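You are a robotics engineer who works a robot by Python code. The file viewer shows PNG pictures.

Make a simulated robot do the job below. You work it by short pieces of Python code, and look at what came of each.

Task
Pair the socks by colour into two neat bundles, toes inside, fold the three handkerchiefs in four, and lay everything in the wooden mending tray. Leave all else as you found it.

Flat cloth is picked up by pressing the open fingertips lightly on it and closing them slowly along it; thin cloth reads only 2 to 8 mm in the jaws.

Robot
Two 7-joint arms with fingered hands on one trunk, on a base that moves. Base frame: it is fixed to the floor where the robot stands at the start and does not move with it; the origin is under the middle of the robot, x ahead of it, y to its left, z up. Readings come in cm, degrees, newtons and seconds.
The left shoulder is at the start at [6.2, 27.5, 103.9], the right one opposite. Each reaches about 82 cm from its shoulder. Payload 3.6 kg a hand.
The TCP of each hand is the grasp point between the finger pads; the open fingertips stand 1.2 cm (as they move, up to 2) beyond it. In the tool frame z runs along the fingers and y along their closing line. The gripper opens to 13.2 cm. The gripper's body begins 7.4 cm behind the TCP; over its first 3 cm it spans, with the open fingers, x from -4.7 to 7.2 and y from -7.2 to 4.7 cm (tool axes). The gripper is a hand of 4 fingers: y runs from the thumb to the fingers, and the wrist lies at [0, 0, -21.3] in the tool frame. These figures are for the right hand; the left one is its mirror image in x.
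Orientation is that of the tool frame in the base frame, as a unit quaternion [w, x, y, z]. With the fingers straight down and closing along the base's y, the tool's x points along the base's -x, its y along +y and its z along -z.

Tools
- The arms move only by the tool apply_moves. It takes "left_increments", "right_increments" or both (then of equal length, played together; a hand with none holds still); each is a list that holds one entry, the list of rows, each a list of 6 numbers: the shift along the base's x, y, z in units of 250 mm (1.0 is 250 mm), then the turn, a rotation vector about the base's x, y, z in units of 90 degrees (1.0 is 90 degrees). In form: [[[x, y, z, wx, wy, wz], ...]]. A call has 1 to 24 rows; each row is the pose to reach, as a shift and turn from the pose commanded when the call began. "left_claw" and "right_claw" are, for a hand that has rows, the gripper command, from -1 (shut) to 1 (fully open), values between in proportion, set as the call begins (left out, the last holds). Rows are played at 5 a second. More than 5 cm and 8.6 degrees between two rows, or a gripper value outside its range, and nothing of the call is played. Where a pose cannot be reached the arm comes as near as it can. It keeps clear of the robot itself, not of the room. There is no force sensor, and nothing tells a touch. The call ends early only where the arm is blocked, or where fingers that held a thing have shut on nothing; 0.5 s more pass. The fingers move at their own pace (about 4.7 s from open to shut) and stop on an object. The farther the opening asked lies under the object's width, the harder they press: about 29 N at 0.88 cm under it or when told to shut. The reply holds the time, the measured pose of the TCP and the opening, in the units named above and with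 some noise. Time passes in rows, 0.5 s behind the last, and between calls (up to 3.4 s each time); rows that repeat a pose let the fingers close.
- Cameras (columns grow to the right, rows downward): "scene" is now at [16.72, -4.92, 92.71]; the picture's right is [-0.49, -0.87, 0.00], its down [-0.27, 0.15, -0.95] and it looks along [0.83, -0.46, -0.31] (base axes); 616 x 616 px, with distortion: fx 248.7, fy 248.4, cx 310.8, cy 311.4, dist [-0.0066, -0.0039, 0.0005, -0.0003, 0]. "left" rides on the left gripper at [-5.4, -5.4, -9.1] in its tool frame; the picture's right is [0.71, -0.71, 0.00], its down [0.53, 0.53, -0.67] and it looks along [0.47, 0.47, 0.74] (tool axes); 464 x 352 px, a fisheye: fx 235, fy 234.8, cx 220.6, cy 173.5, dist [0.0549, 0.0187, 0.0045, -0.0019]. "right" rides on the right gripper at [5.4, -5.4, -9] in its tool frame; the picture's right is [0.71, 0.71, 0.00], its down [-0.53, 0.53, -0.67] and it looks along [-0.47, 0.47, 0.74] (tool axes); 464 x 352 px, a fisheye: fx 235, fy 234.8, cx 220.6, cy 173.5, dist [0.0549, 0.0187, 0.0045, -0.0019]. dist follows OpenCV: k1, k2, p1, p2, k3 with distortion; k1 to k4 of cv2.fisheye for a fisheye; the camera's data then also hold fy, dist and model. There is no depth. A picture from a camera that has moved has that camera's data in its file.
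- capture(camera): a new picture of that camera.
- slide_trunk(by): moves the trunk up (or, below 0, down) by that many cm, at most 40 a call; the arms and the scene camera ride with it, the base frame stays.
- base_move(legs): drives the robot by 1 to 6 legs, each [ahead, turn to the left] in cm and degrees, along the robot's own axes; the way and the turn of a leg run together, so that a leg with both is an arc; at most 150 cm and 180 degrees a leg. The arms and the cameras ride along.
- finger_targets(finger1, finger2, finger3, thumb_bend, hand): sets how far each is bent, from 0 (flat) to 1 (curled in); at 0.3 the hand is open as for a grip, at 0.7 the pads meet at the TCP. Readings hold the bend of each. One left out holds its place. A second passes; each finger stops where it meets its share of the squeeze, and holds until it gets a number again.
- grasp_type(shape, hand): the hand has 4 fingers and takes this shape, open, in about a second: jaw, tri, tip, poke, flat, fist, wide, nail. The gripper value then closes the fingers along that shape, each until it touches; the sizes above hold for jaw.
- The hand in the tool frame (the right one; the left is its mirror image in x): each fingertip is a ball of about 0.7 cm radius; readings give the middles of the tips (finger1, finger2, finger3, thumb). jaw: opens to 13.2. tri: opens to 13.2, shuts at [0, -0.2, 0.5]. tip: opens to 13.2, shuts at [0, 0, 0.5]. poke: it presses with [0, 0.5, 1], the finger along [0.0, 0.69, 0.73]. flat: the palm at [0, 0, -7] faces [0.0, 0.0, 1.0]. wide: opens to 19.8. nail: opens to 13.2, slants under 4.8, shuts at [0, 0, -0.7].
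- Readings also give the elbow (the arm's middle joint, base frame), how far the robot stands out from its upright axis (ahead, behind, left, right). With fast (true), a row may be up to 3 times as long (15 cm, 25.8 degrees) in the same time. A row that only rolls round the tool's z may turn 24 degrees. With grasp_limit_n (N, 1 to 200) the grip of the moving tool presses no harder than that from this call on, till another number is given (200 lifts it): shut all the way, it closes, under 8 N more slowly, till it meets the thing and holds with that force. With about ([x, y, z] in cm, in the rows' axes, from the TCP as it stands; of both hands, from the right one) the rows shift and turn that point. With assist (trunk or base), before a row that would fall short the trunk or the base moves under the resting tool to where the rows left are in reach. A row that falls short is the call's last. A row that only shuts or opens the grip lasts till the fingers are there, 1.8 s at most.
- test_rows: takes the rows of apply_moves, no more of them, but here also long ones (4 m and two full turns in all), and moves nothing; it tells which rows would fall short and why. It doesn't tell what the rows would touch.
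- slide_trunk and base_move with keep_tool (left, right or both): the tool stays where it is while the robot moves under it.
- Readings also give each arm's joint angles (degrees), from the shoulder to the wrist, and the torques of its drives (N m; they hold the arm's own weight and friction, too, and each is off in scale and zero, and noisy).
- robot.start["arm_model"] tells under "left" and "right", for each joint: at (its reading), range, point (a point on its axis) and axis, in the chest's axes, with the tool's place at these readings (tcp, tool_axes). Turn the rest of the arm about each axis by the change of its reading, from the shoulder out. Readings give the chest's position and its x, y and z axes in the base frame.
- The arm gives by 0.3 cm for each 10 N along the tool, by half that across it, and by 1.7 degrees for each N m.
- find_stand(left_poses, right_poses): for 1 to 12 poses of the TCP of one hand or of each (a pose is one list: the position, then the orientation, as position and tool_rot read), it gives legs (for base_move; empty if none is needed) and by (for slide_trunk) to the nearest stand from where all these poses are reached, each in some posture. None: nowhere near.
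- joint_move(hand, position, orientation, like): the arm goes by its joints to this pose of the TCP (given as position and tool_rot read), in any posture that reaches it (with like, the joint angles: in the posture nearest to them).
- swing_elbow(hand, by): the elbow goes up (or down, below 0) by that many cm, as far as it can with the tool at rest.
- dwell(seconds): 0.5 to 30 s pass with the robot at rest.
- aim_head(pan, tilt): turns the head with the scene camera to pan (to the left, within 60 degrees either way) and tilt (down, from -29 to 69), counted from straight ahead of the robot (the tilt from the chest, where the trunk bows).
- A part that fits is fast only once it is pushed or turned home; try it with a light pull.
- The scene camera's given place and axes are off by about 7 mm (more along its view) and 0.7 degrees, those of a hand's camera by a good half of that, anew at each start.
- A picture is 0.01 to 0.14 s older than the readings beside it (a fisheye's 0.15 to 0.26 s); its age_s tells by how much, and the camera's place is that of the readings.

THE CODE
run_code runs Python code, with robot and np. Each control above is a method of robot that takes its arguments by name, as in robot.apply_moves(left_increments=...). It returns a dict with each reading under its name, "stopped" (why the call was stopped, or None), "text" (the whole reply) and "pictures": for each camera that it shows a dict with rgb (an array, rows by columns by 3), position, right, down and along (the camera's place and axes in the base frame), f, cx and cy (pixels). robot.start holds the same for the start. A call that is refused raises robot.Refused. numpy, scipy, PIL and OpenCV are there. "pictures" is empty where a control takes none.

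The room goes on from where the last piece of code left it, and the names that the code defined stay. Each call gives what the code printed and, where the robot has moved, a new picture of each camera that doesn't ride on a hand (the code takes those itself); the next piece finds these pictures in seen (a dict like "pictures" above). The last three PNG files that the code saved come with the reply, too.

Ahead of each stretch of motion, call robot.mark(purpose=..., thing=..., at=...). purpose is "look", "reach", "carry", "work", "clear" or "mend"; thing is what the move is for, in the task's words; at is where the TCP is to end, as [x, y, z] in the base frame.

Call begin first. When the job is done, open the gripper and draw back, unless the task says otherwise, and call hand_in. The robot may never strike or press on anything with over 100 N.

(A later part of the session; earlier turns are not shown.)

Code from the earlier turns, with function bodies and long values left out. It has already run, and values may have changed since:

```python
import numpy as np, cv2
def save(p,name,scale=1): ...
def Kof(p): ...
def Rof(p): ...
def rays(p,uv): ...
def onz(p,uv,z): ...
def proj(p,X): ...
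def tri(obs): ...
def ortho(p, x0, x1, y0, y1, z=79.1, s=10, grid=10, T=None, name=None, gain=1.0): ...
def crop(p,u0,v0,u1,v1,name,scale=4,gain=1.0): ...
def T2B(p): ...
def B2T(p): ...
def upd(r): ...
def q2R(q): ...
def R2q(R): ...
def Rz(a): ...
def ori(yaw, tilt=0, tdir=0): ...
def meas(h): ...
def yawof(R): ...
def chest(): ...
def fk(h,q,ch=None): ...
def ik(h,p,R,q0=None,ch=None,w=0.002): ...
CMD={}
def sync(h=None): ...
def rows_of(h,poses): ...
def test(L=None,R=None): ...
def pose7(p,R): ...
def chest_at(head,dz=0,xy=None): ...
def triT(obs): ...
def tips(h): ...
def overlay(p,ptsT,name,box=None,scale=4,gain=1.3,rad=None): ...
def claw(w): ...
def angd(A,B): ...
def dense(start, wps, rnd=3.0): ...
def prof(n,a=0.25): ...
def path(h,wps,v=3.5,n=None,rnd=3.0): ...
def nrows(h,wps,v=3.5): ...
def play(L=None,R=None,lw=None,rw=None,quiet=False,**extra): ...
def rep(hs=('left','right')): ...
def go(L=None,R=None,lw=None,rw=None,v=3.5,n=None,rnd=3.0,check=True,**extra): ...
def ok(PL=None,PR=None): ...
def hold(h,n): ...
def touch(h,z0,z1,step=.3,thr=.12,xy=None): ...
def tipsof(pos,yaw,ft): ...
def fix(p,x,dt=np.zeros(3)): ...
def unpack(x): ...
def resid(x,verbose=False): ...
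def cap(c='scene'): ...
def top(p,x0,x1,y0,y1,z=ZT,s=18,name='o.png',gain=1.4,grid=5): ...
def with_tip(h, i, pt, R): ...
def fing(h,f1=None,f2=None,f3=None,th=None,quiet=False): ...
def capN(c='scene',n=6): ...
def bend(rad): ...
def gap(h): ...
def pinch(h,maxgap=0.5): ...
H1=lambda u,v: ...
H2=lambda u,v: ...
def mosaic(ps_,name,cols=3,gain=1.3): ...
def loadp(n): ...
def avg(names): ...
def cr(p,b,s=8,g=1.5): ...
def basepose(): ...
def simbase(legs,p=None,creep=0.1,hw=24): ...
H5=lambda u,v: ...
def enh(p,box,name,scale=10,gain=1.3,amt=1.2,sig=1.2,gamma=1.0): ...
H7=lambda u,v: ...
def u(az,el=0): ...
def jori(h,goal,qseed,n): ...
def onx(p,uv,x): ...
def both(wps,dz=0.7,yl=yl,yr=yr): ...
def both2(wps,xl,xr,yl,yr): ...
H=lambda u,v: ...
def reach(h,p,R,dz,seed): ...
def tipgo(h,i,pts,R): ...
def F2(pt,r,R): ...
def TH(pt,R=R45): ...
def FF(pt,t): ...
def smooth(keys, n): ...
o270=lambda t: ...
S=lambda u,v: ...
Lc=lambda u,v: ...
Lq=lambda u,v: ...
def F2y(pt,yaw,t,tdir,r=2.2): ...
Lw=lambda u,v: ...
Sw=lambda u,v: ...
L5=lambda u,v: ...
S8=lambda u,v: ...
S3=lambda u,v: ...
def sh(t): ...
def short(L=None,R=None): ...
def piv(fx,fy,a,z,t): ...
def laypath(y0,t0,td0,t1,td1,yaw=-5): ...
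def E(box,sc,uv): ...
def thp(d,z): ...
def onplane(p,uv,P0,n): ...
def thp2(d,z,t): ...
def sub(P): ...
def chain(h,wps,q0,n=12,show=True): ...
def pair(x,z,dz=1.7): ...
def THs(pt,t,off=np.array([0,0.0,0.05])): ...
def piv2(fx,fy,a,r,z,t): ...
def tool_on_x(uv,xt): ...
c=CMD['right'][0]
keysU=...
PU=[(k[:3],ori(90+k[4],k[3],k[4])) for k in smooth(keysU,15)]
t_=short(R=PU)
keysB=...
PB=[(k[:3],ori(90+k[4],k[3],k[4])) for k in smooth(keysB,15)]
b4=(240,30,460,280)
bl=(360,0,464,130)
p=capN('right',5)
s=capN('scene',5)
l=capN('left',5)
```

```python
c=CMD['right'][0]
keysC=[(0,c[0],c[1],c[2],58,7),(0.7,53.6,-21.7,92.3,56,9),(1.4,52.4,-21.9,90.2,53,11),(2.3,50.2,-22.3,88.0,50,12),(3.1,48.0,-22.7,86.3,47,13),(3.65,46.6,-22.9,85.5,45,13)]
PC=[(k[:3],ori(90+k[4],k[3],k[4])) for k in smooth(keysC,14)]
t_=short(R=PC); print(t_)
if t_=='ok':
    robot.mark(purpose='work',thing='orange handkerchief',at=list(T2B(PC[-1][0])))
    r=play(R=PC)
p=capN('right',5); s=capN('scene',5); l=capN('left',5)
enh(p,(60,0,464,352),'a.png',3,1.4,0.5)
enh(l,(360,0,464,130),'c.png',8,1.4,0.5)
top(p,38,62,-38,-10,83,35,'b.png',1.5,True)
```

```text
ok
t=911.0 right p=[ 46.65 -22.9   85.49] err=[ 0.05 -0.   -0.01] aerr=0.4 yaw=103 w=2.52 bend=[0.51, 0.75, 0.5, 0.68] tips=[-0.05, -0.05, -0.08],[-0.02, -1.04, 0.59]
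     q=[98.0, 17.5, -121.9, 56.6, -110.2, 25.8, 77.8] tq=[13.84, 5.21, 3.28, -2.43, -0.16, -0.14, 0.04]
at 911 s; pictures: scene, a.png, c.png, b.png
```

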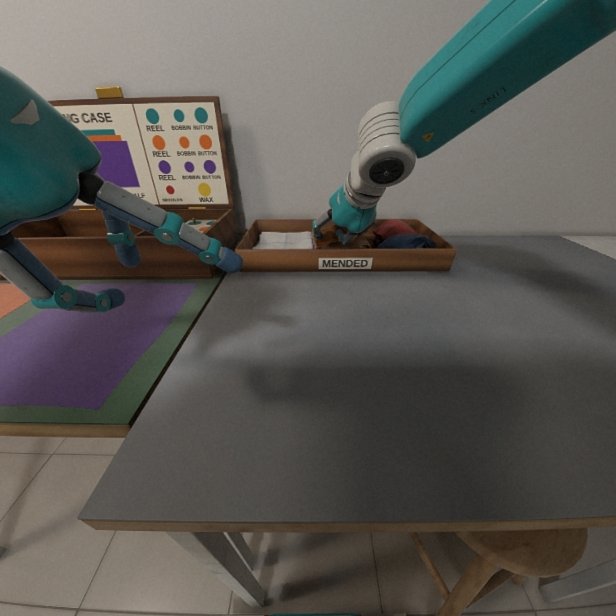

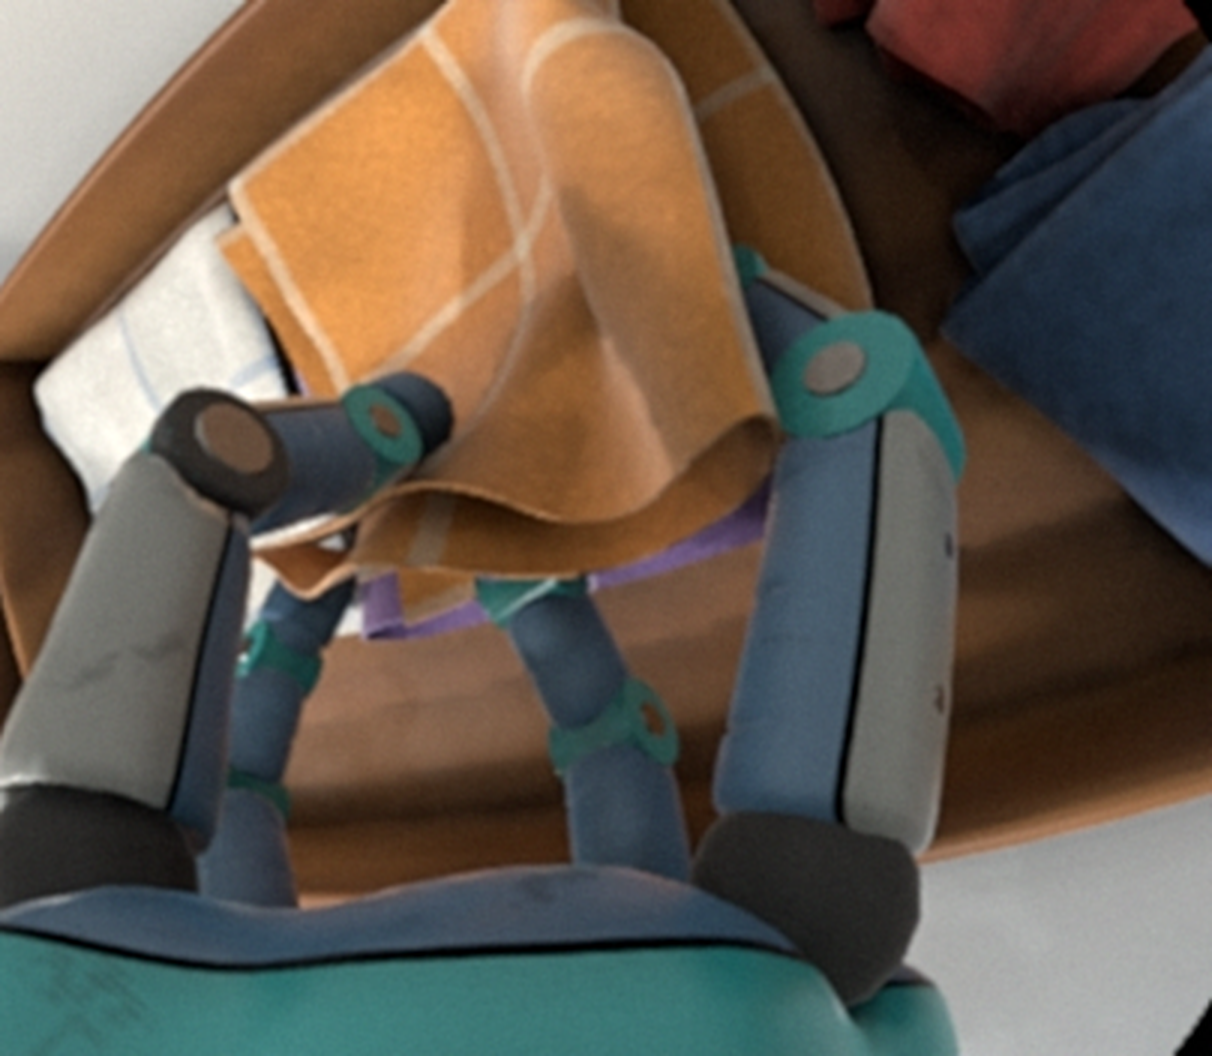

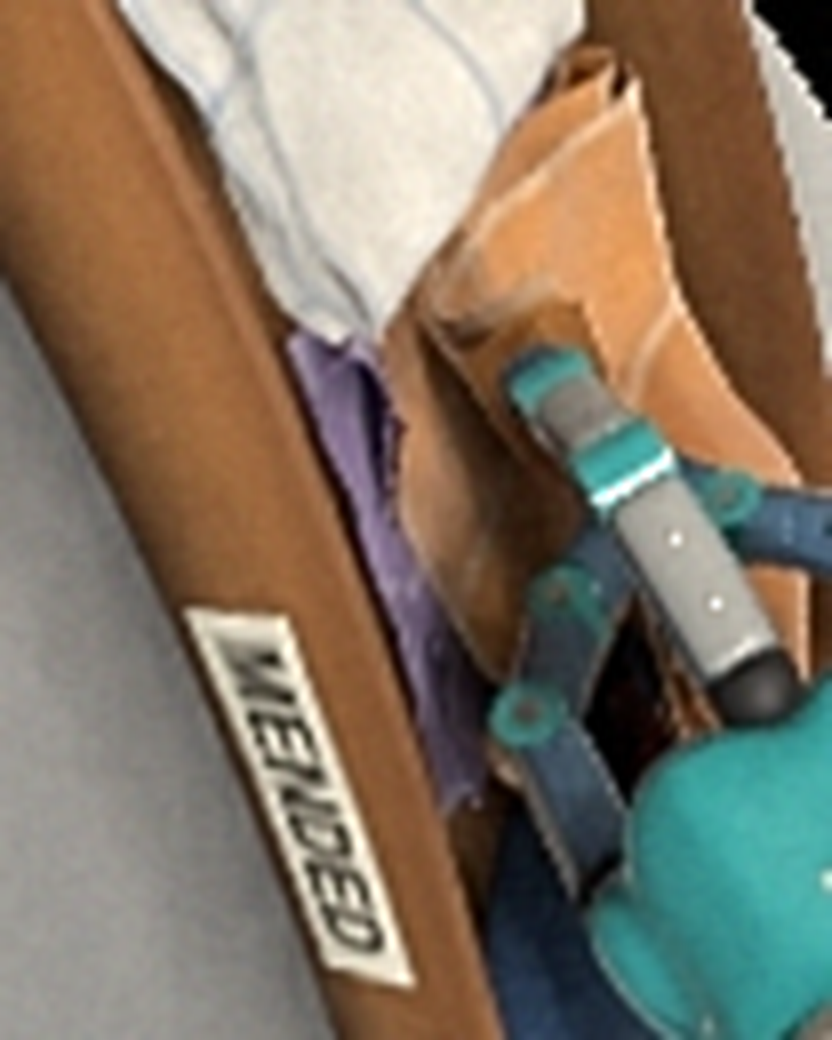

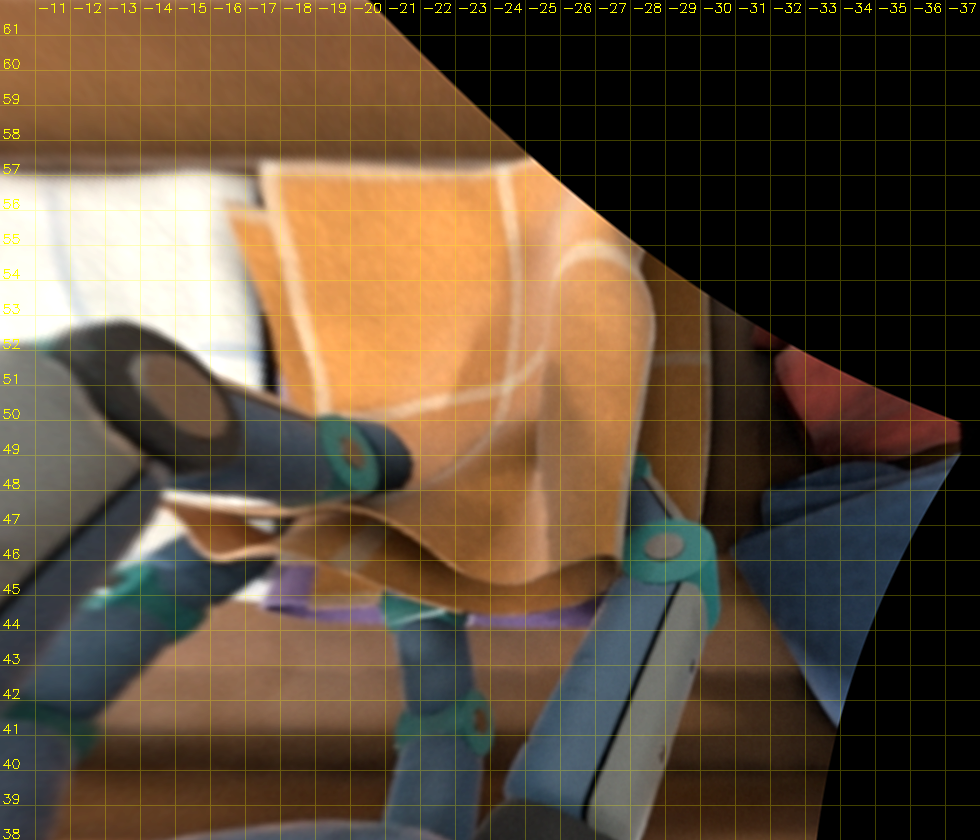

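```python
c=CMD['right'][0]
keysD=[(0,c[0],c[1],c[2],45,13),(0.5,45.3,-23.2,86.0,45,13),(1.1,43.7,-23.55,86.9,46,13),(2.0,41.2,-24.0,88.5,46,12),(3.2,38.5,-24.2,92.5,45,8)]
PD=[(k[:3],ori(90+k[4],k[3],k[4])) for k in smooth(keysD,13)]
t_=short(R=PD); print(t_)
if t_=='ok':
    robot.mark(purpose='clear',thing='orange handkerchief',at=list(T2B(PD[-1][0])))
    r=fing('right',th=0.52,f2=0.72)
    r=play(R=[CMD['right']]+PD)
p=capN('right',5); s=capN('scene',5); l=capN('left',5)
enh(p,(60,0,464,352),'a.png',3,1.4,0.5)
enh(l,(360,0,464,130),'c.png',8,1.4,0.5)
top(p,38,62,-38,-10,83,35,'b.png',1.5,True)
```

```text
ok
right [0.51, 0.73, 0.5, 0.57] [[3.9, -0.04, 0.48], [0.02, 0.24, 0.23], [-4.01, 0.09, 0.56], [-0.08, -2.61, 0.47]]
t=916.2 right p=[ 38.57 -24.21  92.49] err=[ 0.07 -0.01 -0.01] aerr=0.2 yaw=98 w=3.76 bend=[0.51, 0.72, 0.5, 0.53] tips=[0.05, 0.33, 0.36],[-0.05, -3.65, 0.58]
     q=[110.5, 30.2, -119.3, 89.8, -125.6, 41.4, 102.9] tq=[11.81, 4.26, 3.8, -1.95, -0.25, 0.19, 0.03]
at 916 s; pictures: scene, a.png, c.png, b.png
```

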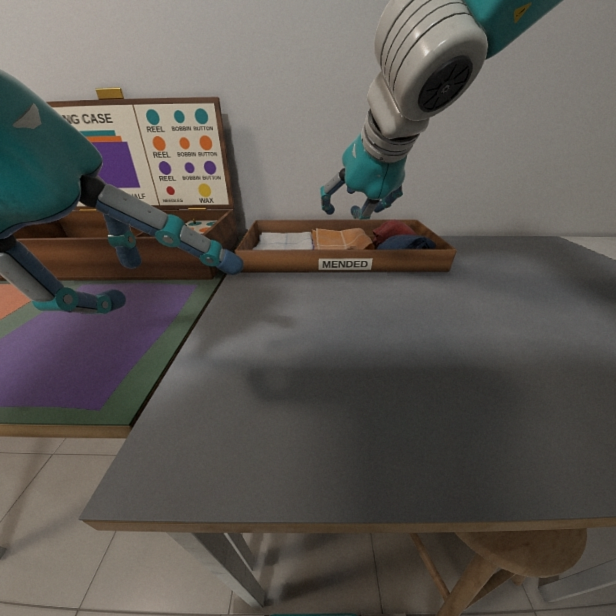

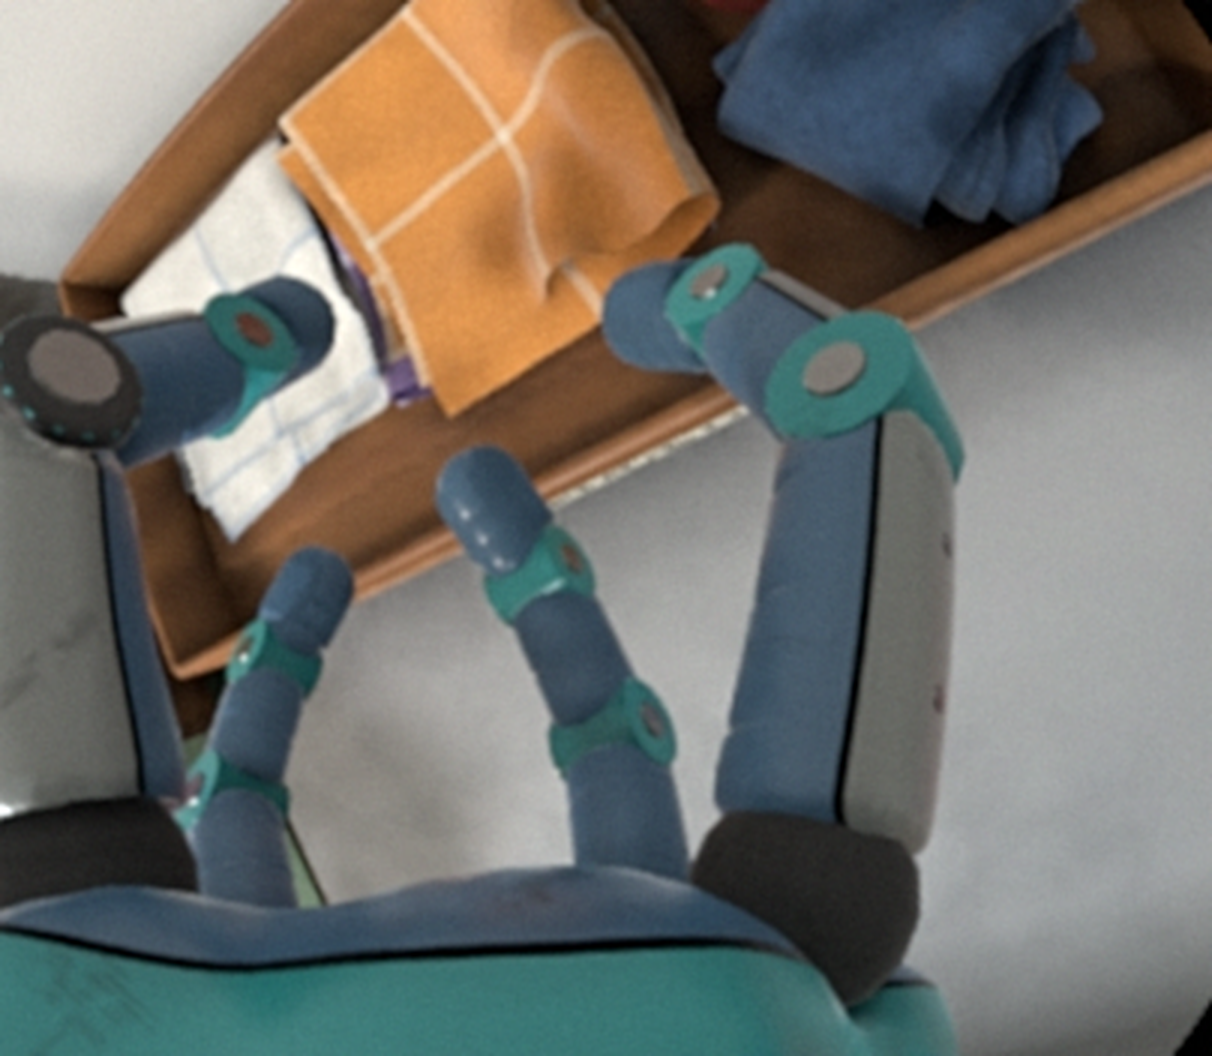

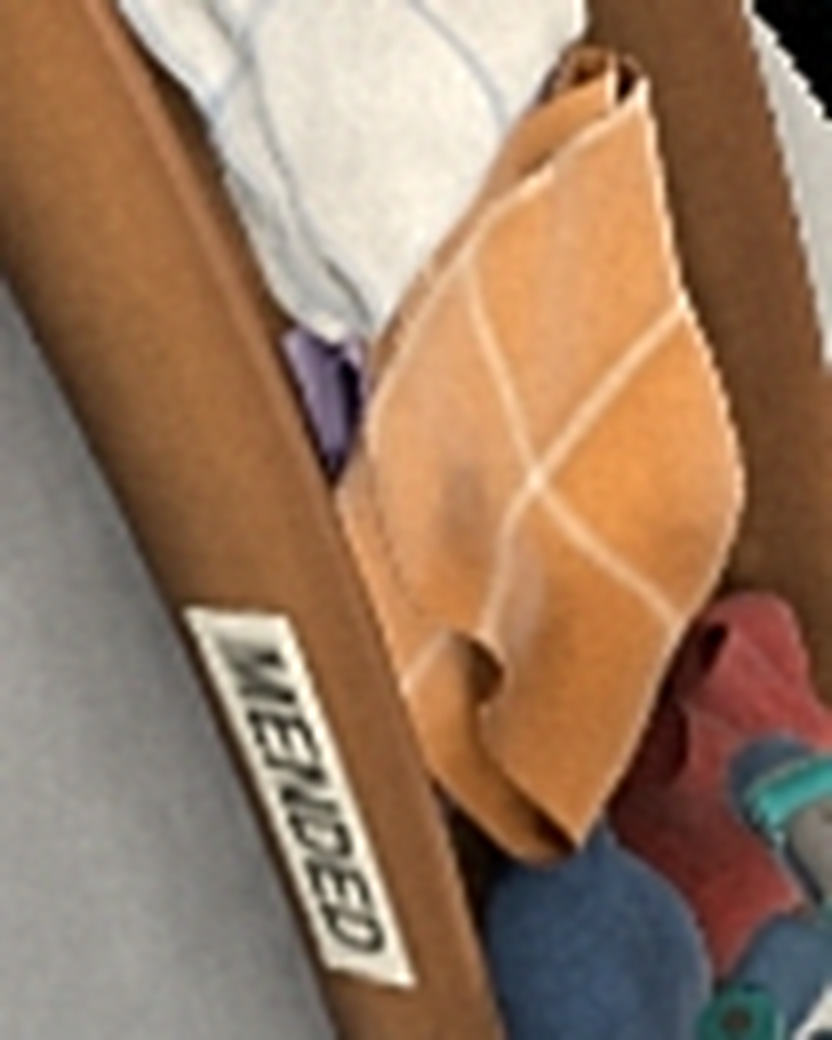

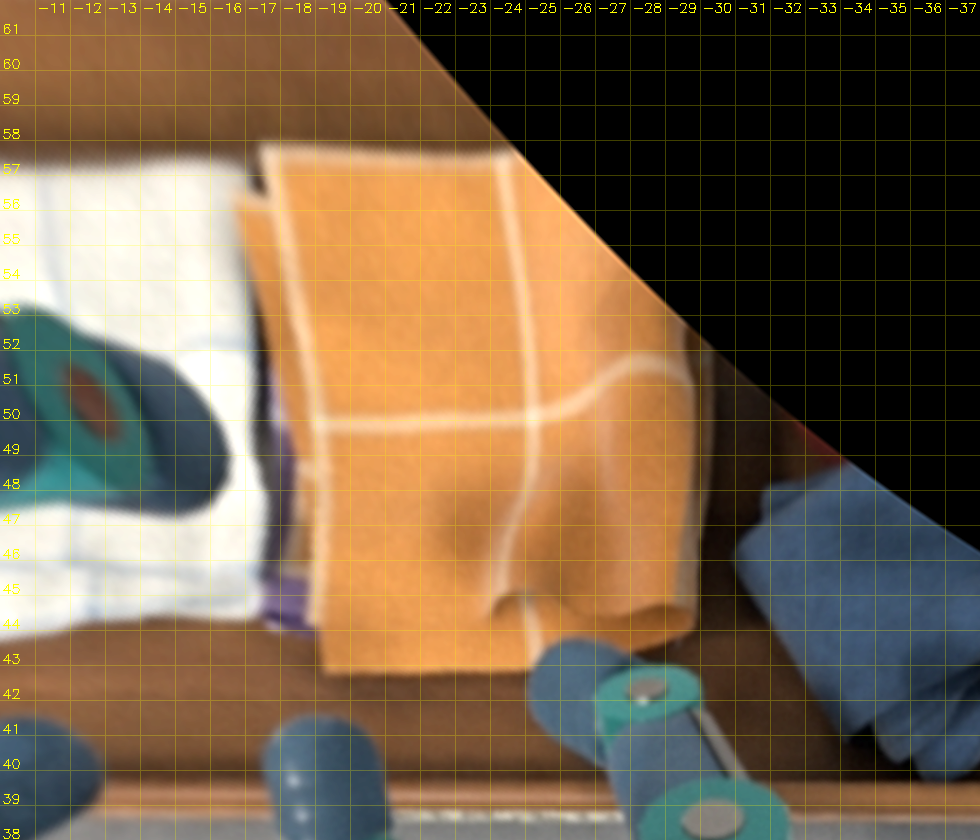

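```python
p=capN('right',10); s=capN('scene',8); l=capN('left',10)
enh(p,(160,85,240,150),'a.png',14,1.6,0.9)
enh(l,(388,25,440,115),'c.png',12,1.5,0.9)
enh(s,(300,218,390,256),'b.png',13,1.6,0.8)
```

```text
at 916 s; pictures: a.png, c.png, b.png
```

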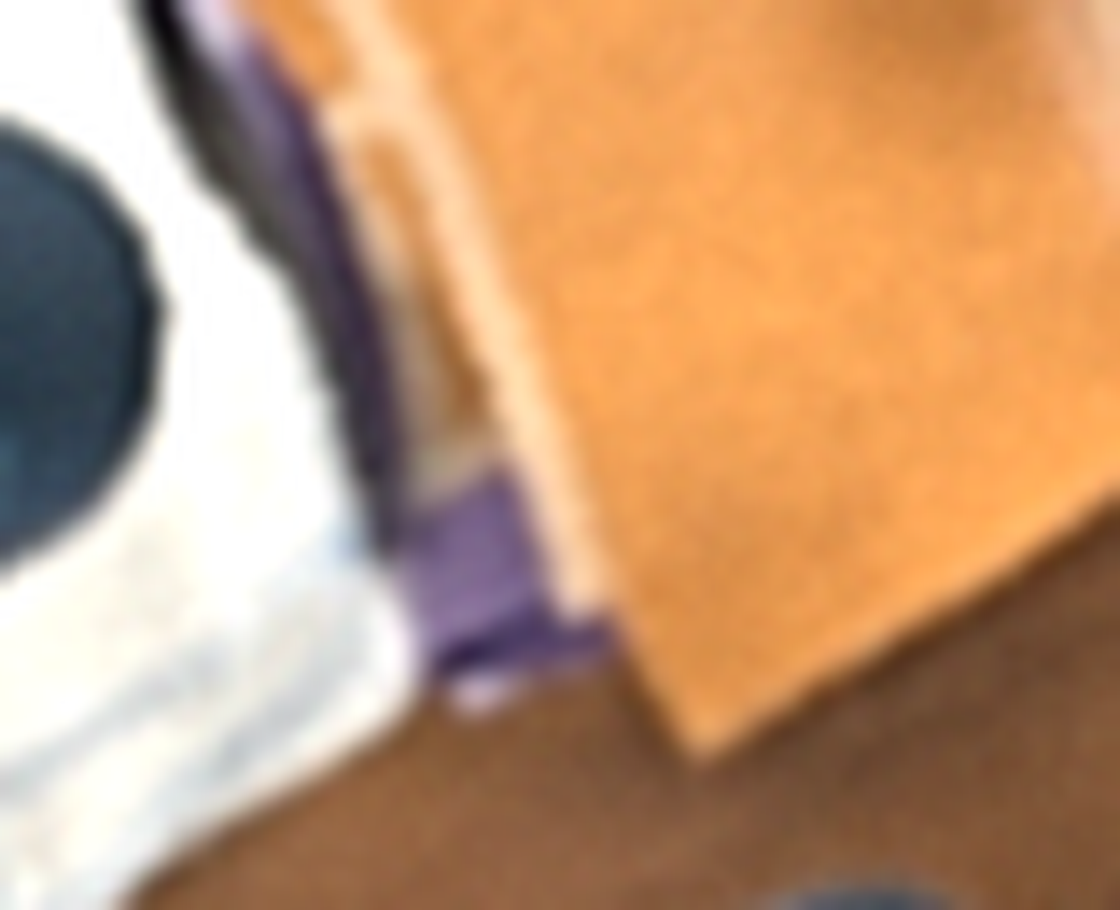

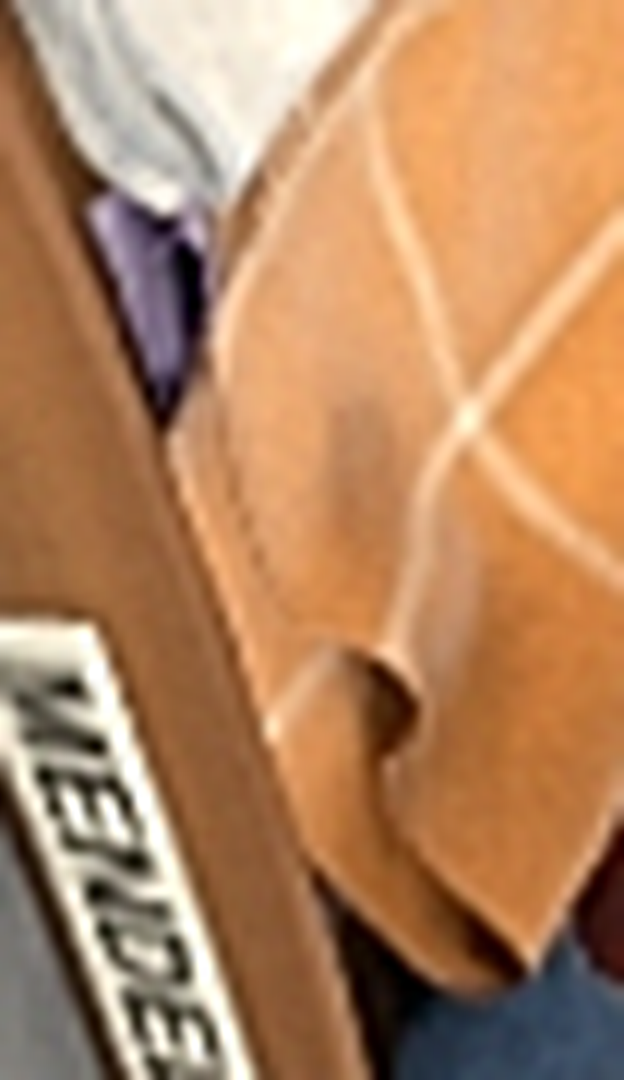

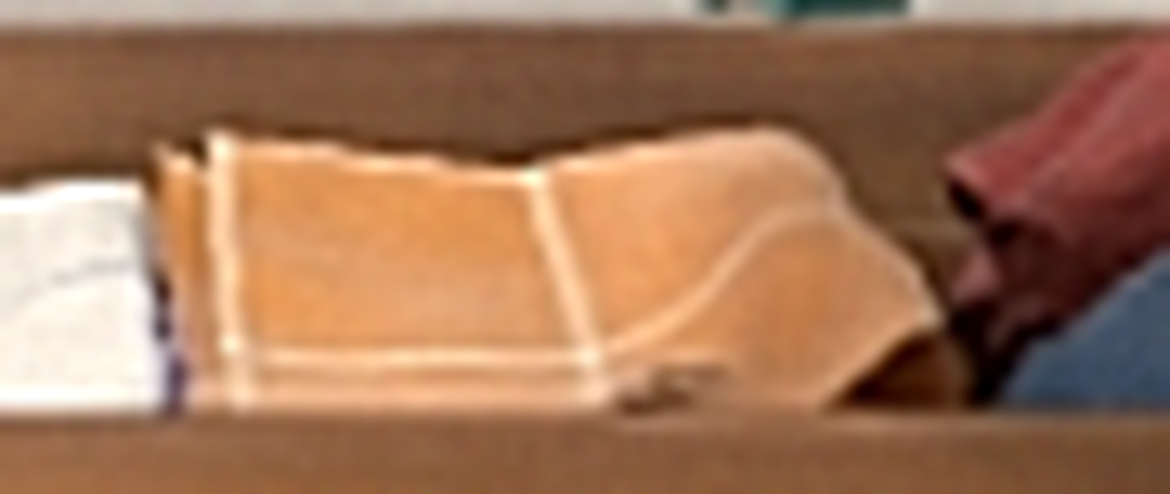

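```python
bs=(300,218,390,256); bl=(360,0,464,130); bl2=(388,25,440,115); bp=(60,0,464,352); bp2=(160,85,240,150)
def T3(nm,*obs):
    X,e=triT(list(obs)); print(nm,X.round(1),e); return X
T3('cross',(s,E(bs,13,(597,358))),(p,E(bp,3,(503,135))))
T3('cross L',(l,E(bl,8,(537,480))),(p,E(bp,3,(503,135))))
T3('line3 left',(s,E(bs,13,(232,352))),(p,E(bp,3,(372,245))))
T3('line3 top',(s,E(bs,13,(815,210))),(p,E(bp,3,(595,37))))
T3('line3 top L',(l,E(bl,8,(680,625))),(p,E(bp,3,(595,37))))
T3('far left',(s,E(bs,13,(212,133))),(p,E(bp,3,(281,122))))
T3('far mid',(s,E(bs,13,(535,175))),(p,E(bp,3,(404,12))))
T3('near right',(s,E(bs,13,(935,320))),(p,E(bp,3,(712,195))))
T3('far right',(s,E(bs,13,(775,130))),(l,E(bl,8,(742,490))))
T3('corner2',(l,E(bl2,12,(170,445))),(p,E(bp2,14,(700,765))))
T3('corner1',(l,E(bl2,12,(212,345))),(p,E(bp2,14,(570,618))))
T3('corner4',(l,E(bl2,12,(218,225))),(p,E(bp2,14,(415,510))))
T3('arch',(s,E(bs,13,(680,368))),(p,E(bp,3,(562,262))))
```

```text
cross [ 51.4 -24.9  81. ] [0.19 0.19]
cross L [ 51.4 -24.9  80.1] [0.66 0.66]
line3 left [ 50.9 -18.4  81.3] [0.14 0.14]
line3 top [ 50.9 -29.   83.6] [0.42 0.42]
line3 top L [ 51.5 -29.4  82.3] [0.15 0.15]
far left [ 56.9 -18.1  83.5] [0.22 0.22]
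far mid [ 58.  -24.4  82.3] [0.25 0.25]
near right [ 44.1 -29.5  84.1] [0.28 0.28]
far right [ 55.  -28.4  83.3] [0.63 0.63]
corner2 [ 42.8 -18.6  81.1] [0.54 0.54]
corner1 [ 44.4 -18.1  81.2] [0.57 0.57]
corner4 [ 45.8 -17.2  81. ] [0.7 0.7]
arch [ 44.9 -25.2  83.2] [0.24 0.24]
at 916 s; pictures: none, as the robot has not moved
```

```python
c=CMD['right'][0]
keys=[(0,c[0],c[1],c[2],45,8),(1.3,45.5,-26,90.8,46,4),(2.2,49.5,-27.1,88.0,47,1),(2.8,50,-27.4,86.0,47,0),(3.3,50,-27.9,84.5,47,0)]
PP=[(k[:3],ori(90+k[4],k[3],k[4])) for k in smooth(keys,14)]
keys=[(0,50,-27.9,84.5,47,0),(0.6,49.8,-27.9,86.6,47,0),(1.3,47.5,-27.4,89.8,45,1),(2.8,40.5,-25,94.5,42,4)]
PQ=[(k[:3],ori(90+k[4],k[3],k[4])) for k in smooth(keys,10)]
t_=short(R=PP+PQ); print(t_)
if t_=='ok':
    robot.mark(purpose='work',thing='orange handkerchief',at=list(T2B(PP[-1][0])))
    r=fing('right',f1=0.63)
    r=play(R=PP+[PP[-1]])
    pm=capN('right',2); lm=capN('left',2)
    enh(pm,(60,0,464,352),'a.png',2,1.4,0.5)
    robot.mark(purpose='clear',thing='orange handkerchief',at=list(T2B(PQ[-1][0])))
    r=play(R=PQ)
p=capN('right',6); s=capN('scene',6); l=capN('left',6)
enh(l,(360,0,464,130),'c.png',8,1.4,0.5)
top(p,38,62,-38,-10,83,35,'b.png',1.4,True)
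enh(s,(300,218,390,256),'d.png',13,1.6,0.8)
```

```text
ok
right [0.55, 0.72, 0.5, 0.53] [[2.99, -0.02, 0.68], [0.05, 0.33, 0.36], [-4.01, 0.09, 0.56], [-0.05, -3.65, 0.58]]
t=920.5 right p=[ 50.02 -27.89  84.43] err=[ 0.02  0.01 -0.07] aerr=0.5 yaw=91 w=2.52 bend=[0.63, 0.72, 0.5, 0.53] tips=[0.05, 0.33, 0.36],[-0.05, -3.65, 0.58]
     q=[92.3, 15.2, -119.7, 44.4, -110.0, 31.3, 79.3] tq=[13.51, 4.7, 2.6, -2.8, -0.23, -0.24, 0.05]
t=923.0 right p=[ 40.55 -25.    94.51] err=[0.05 0.   0.01] aerr=0.1 yaw=94 w=2.52 bend=[0.63, 0.72, 0.5, 0.53] tips=[0.05, 0.33, 0.36],[-0.05, -3.65, 0.58]
     q=[112.1, 29.5, -118.4, 82.8, -110.7, 41.6, 91.4] tq=[12.14, 5.03, 3.94, -2.5, -0.12, -0.02, -0.04]
at 923 s; pictures: scene, c.png, b.png, d.png
```

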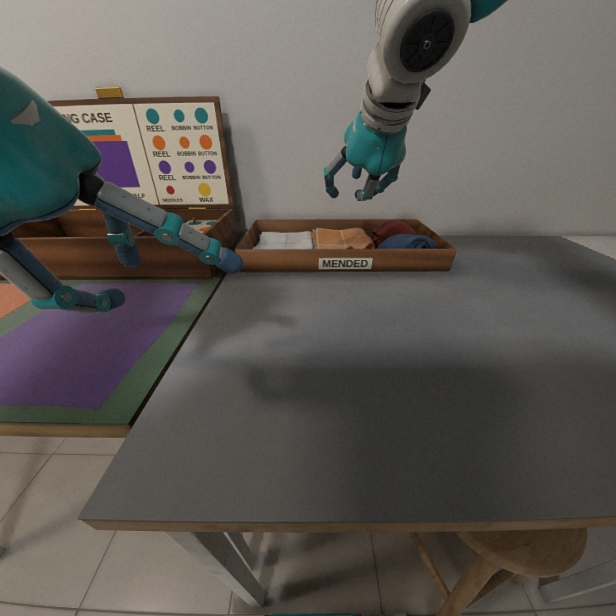

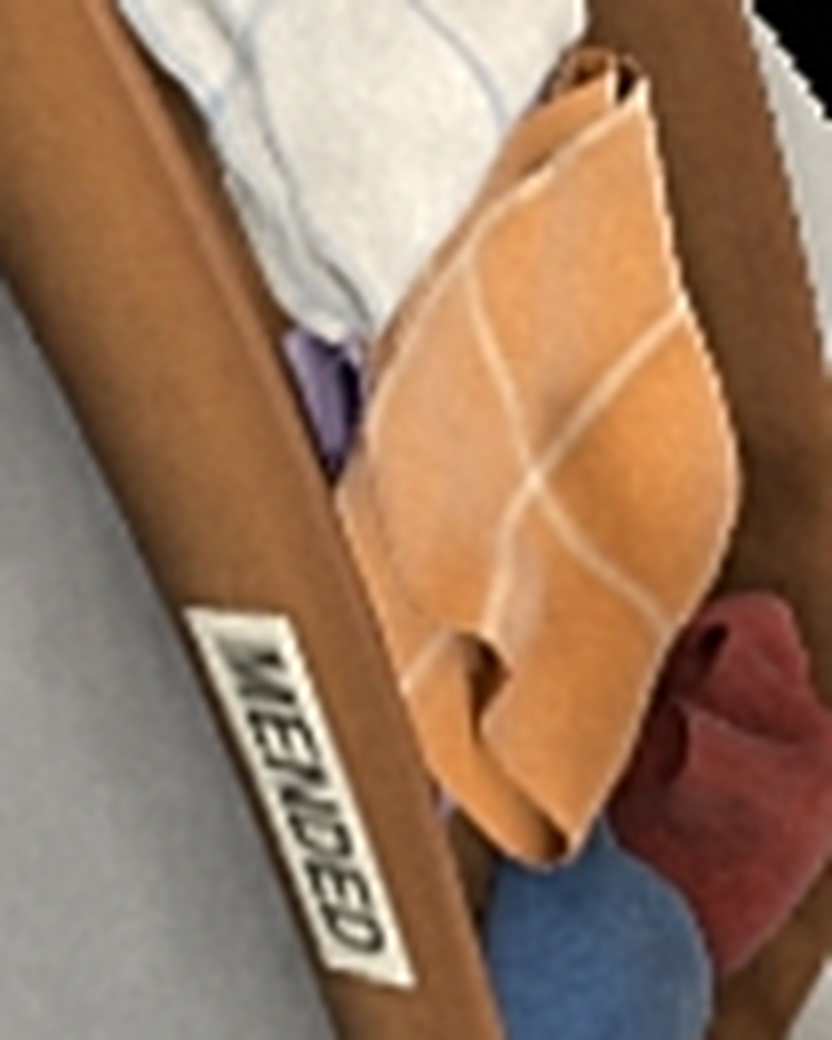

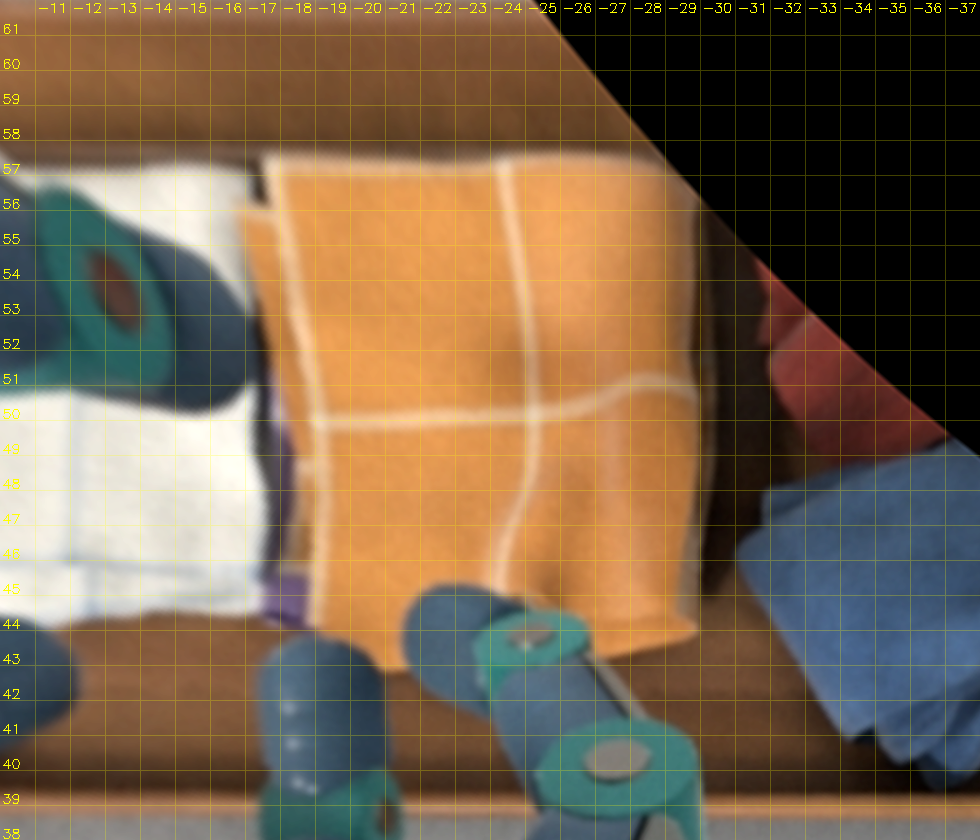

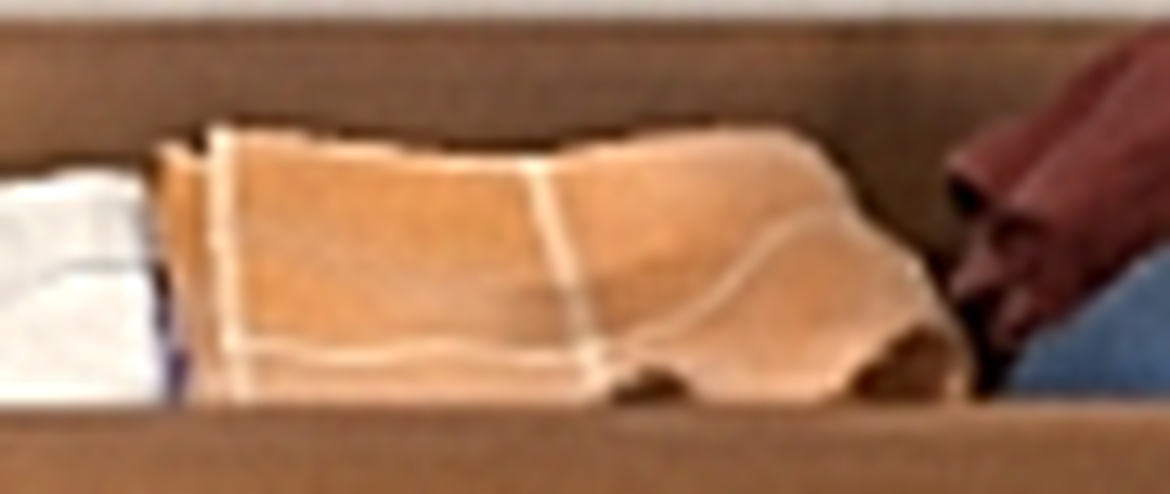

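```python
goal=(np.array([22,-33,100.]),ori(90,48,5))
PR=path('right',[goal],n=14)
t_=short(R=PR); print(t_)
if t_=='ok':
    robot.mark(purpose='clear',thing='mending tray',at=list(T2B(goal[0])))
    r=play(L=hold('left',14),R=PR,lw=13.2,rw=13.2)
p=capN('right',6); s=capN('scene',6)
enh(p,(0,0,464,352),'a.png',2,1.4,0.5)
top(p,34,62,-48,2,82.5,22,'b.png',1.4,False)
enh(s,(225,200,470,285),'d.png',5,1.6,0.8)
```

```text
ok
t=926.2 left p=[12.97 -0.97 92.03] err=[-0.02  0.01 -0.06] aerr=0.0 yaw=90 w=13.08 bend=[0.04, 0.3, 0.06, 0.31] tips=[-0.05, 7.23, 0.49],[0.02, -7.18, 0.53]
     q=[118.5, 49.5, -117.6, 140.9, -118.7, 59.0, 122.8] tq=[10.71, 2.93, 3.89, 0.0, -0.17, 0.07, 0.03]
t=926.2 right p=[ 21.97 -32.94 100.01] err=[-0.03  0.06  0.01] aerr=0.4 yaw=88 w=13.04 bend=[0.05, 0.3, 0.06, 0.31] tips=[0.12, 7.31, 0.52],[0.01, -7.26, 0.54]
     q=[123.9, 54.2, -119.2, 137.9, -136.0, 63.1, 126.7] tq=[8.37, 2.42, 3.72, -1.13, -0.17, 0.46, -0.03]
at 926 s; pictures: scene, a.png, b.png, d.png
```

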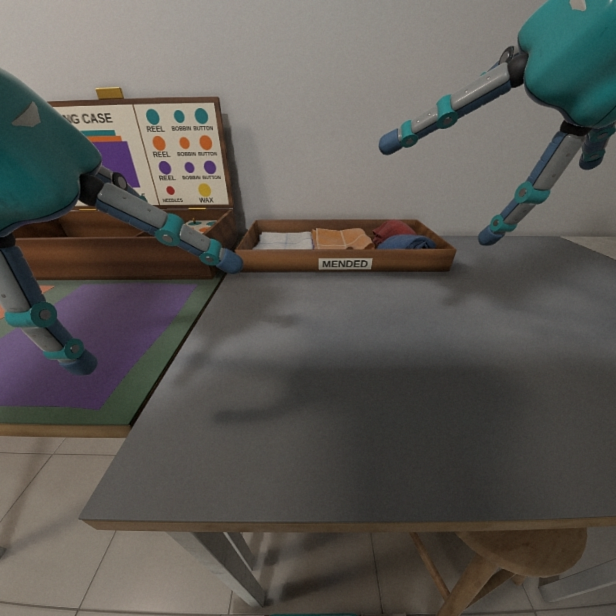

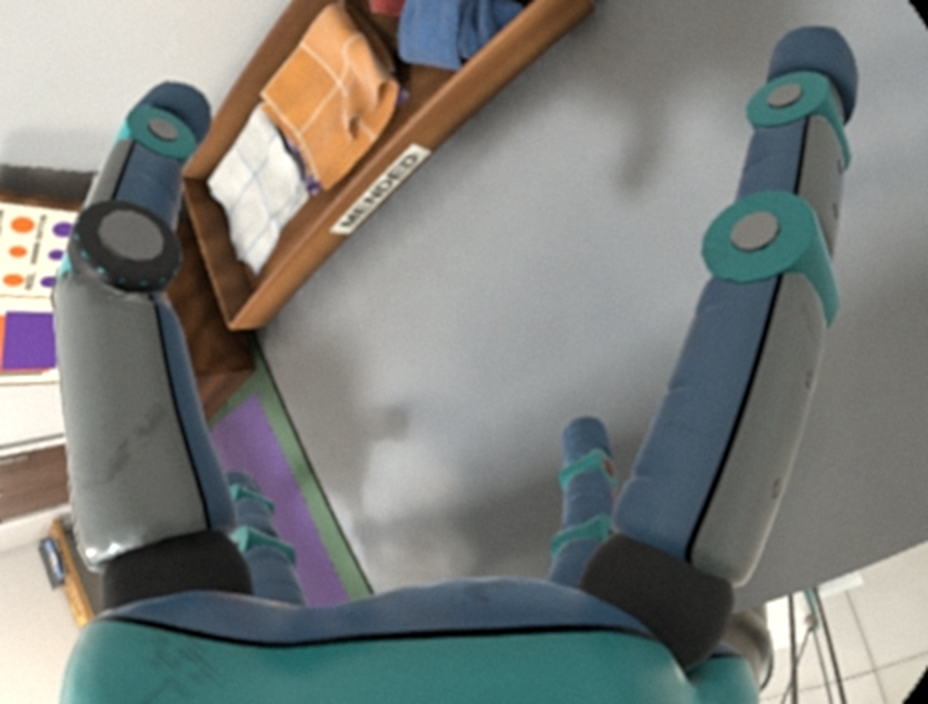

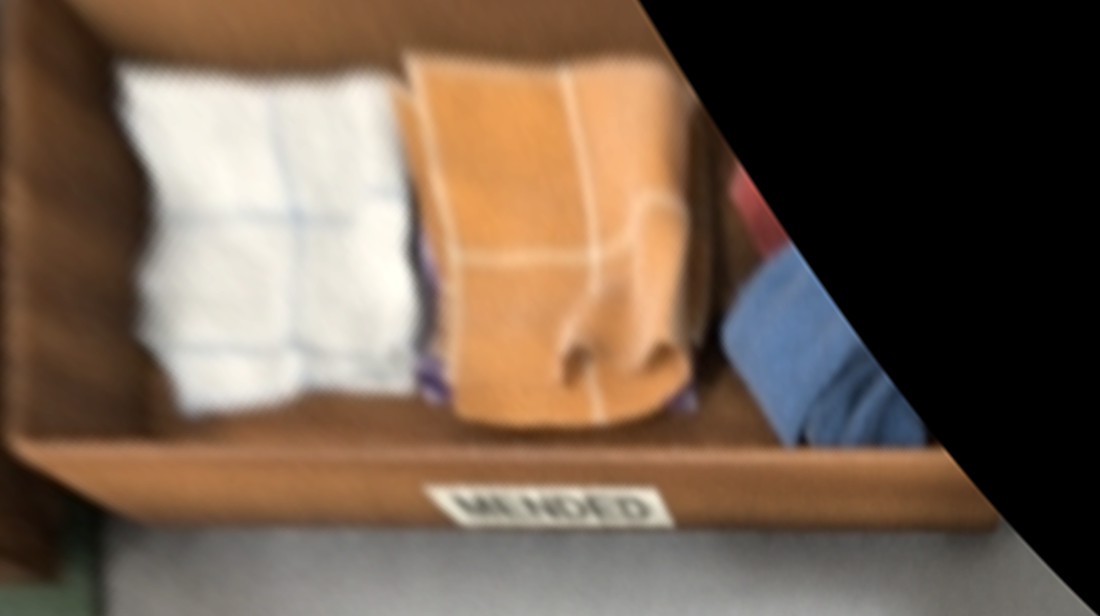

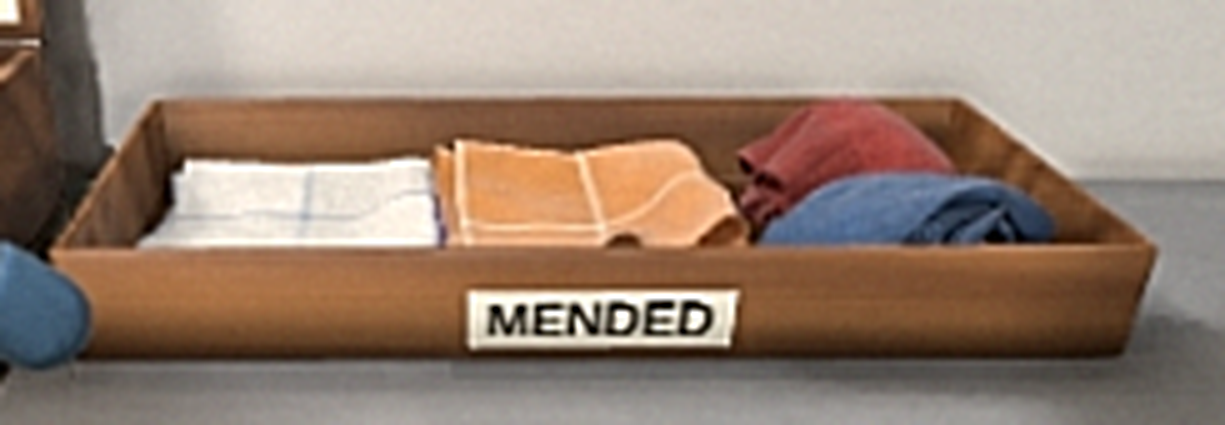

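Request:
hand_in()

```text
Handed in.
```

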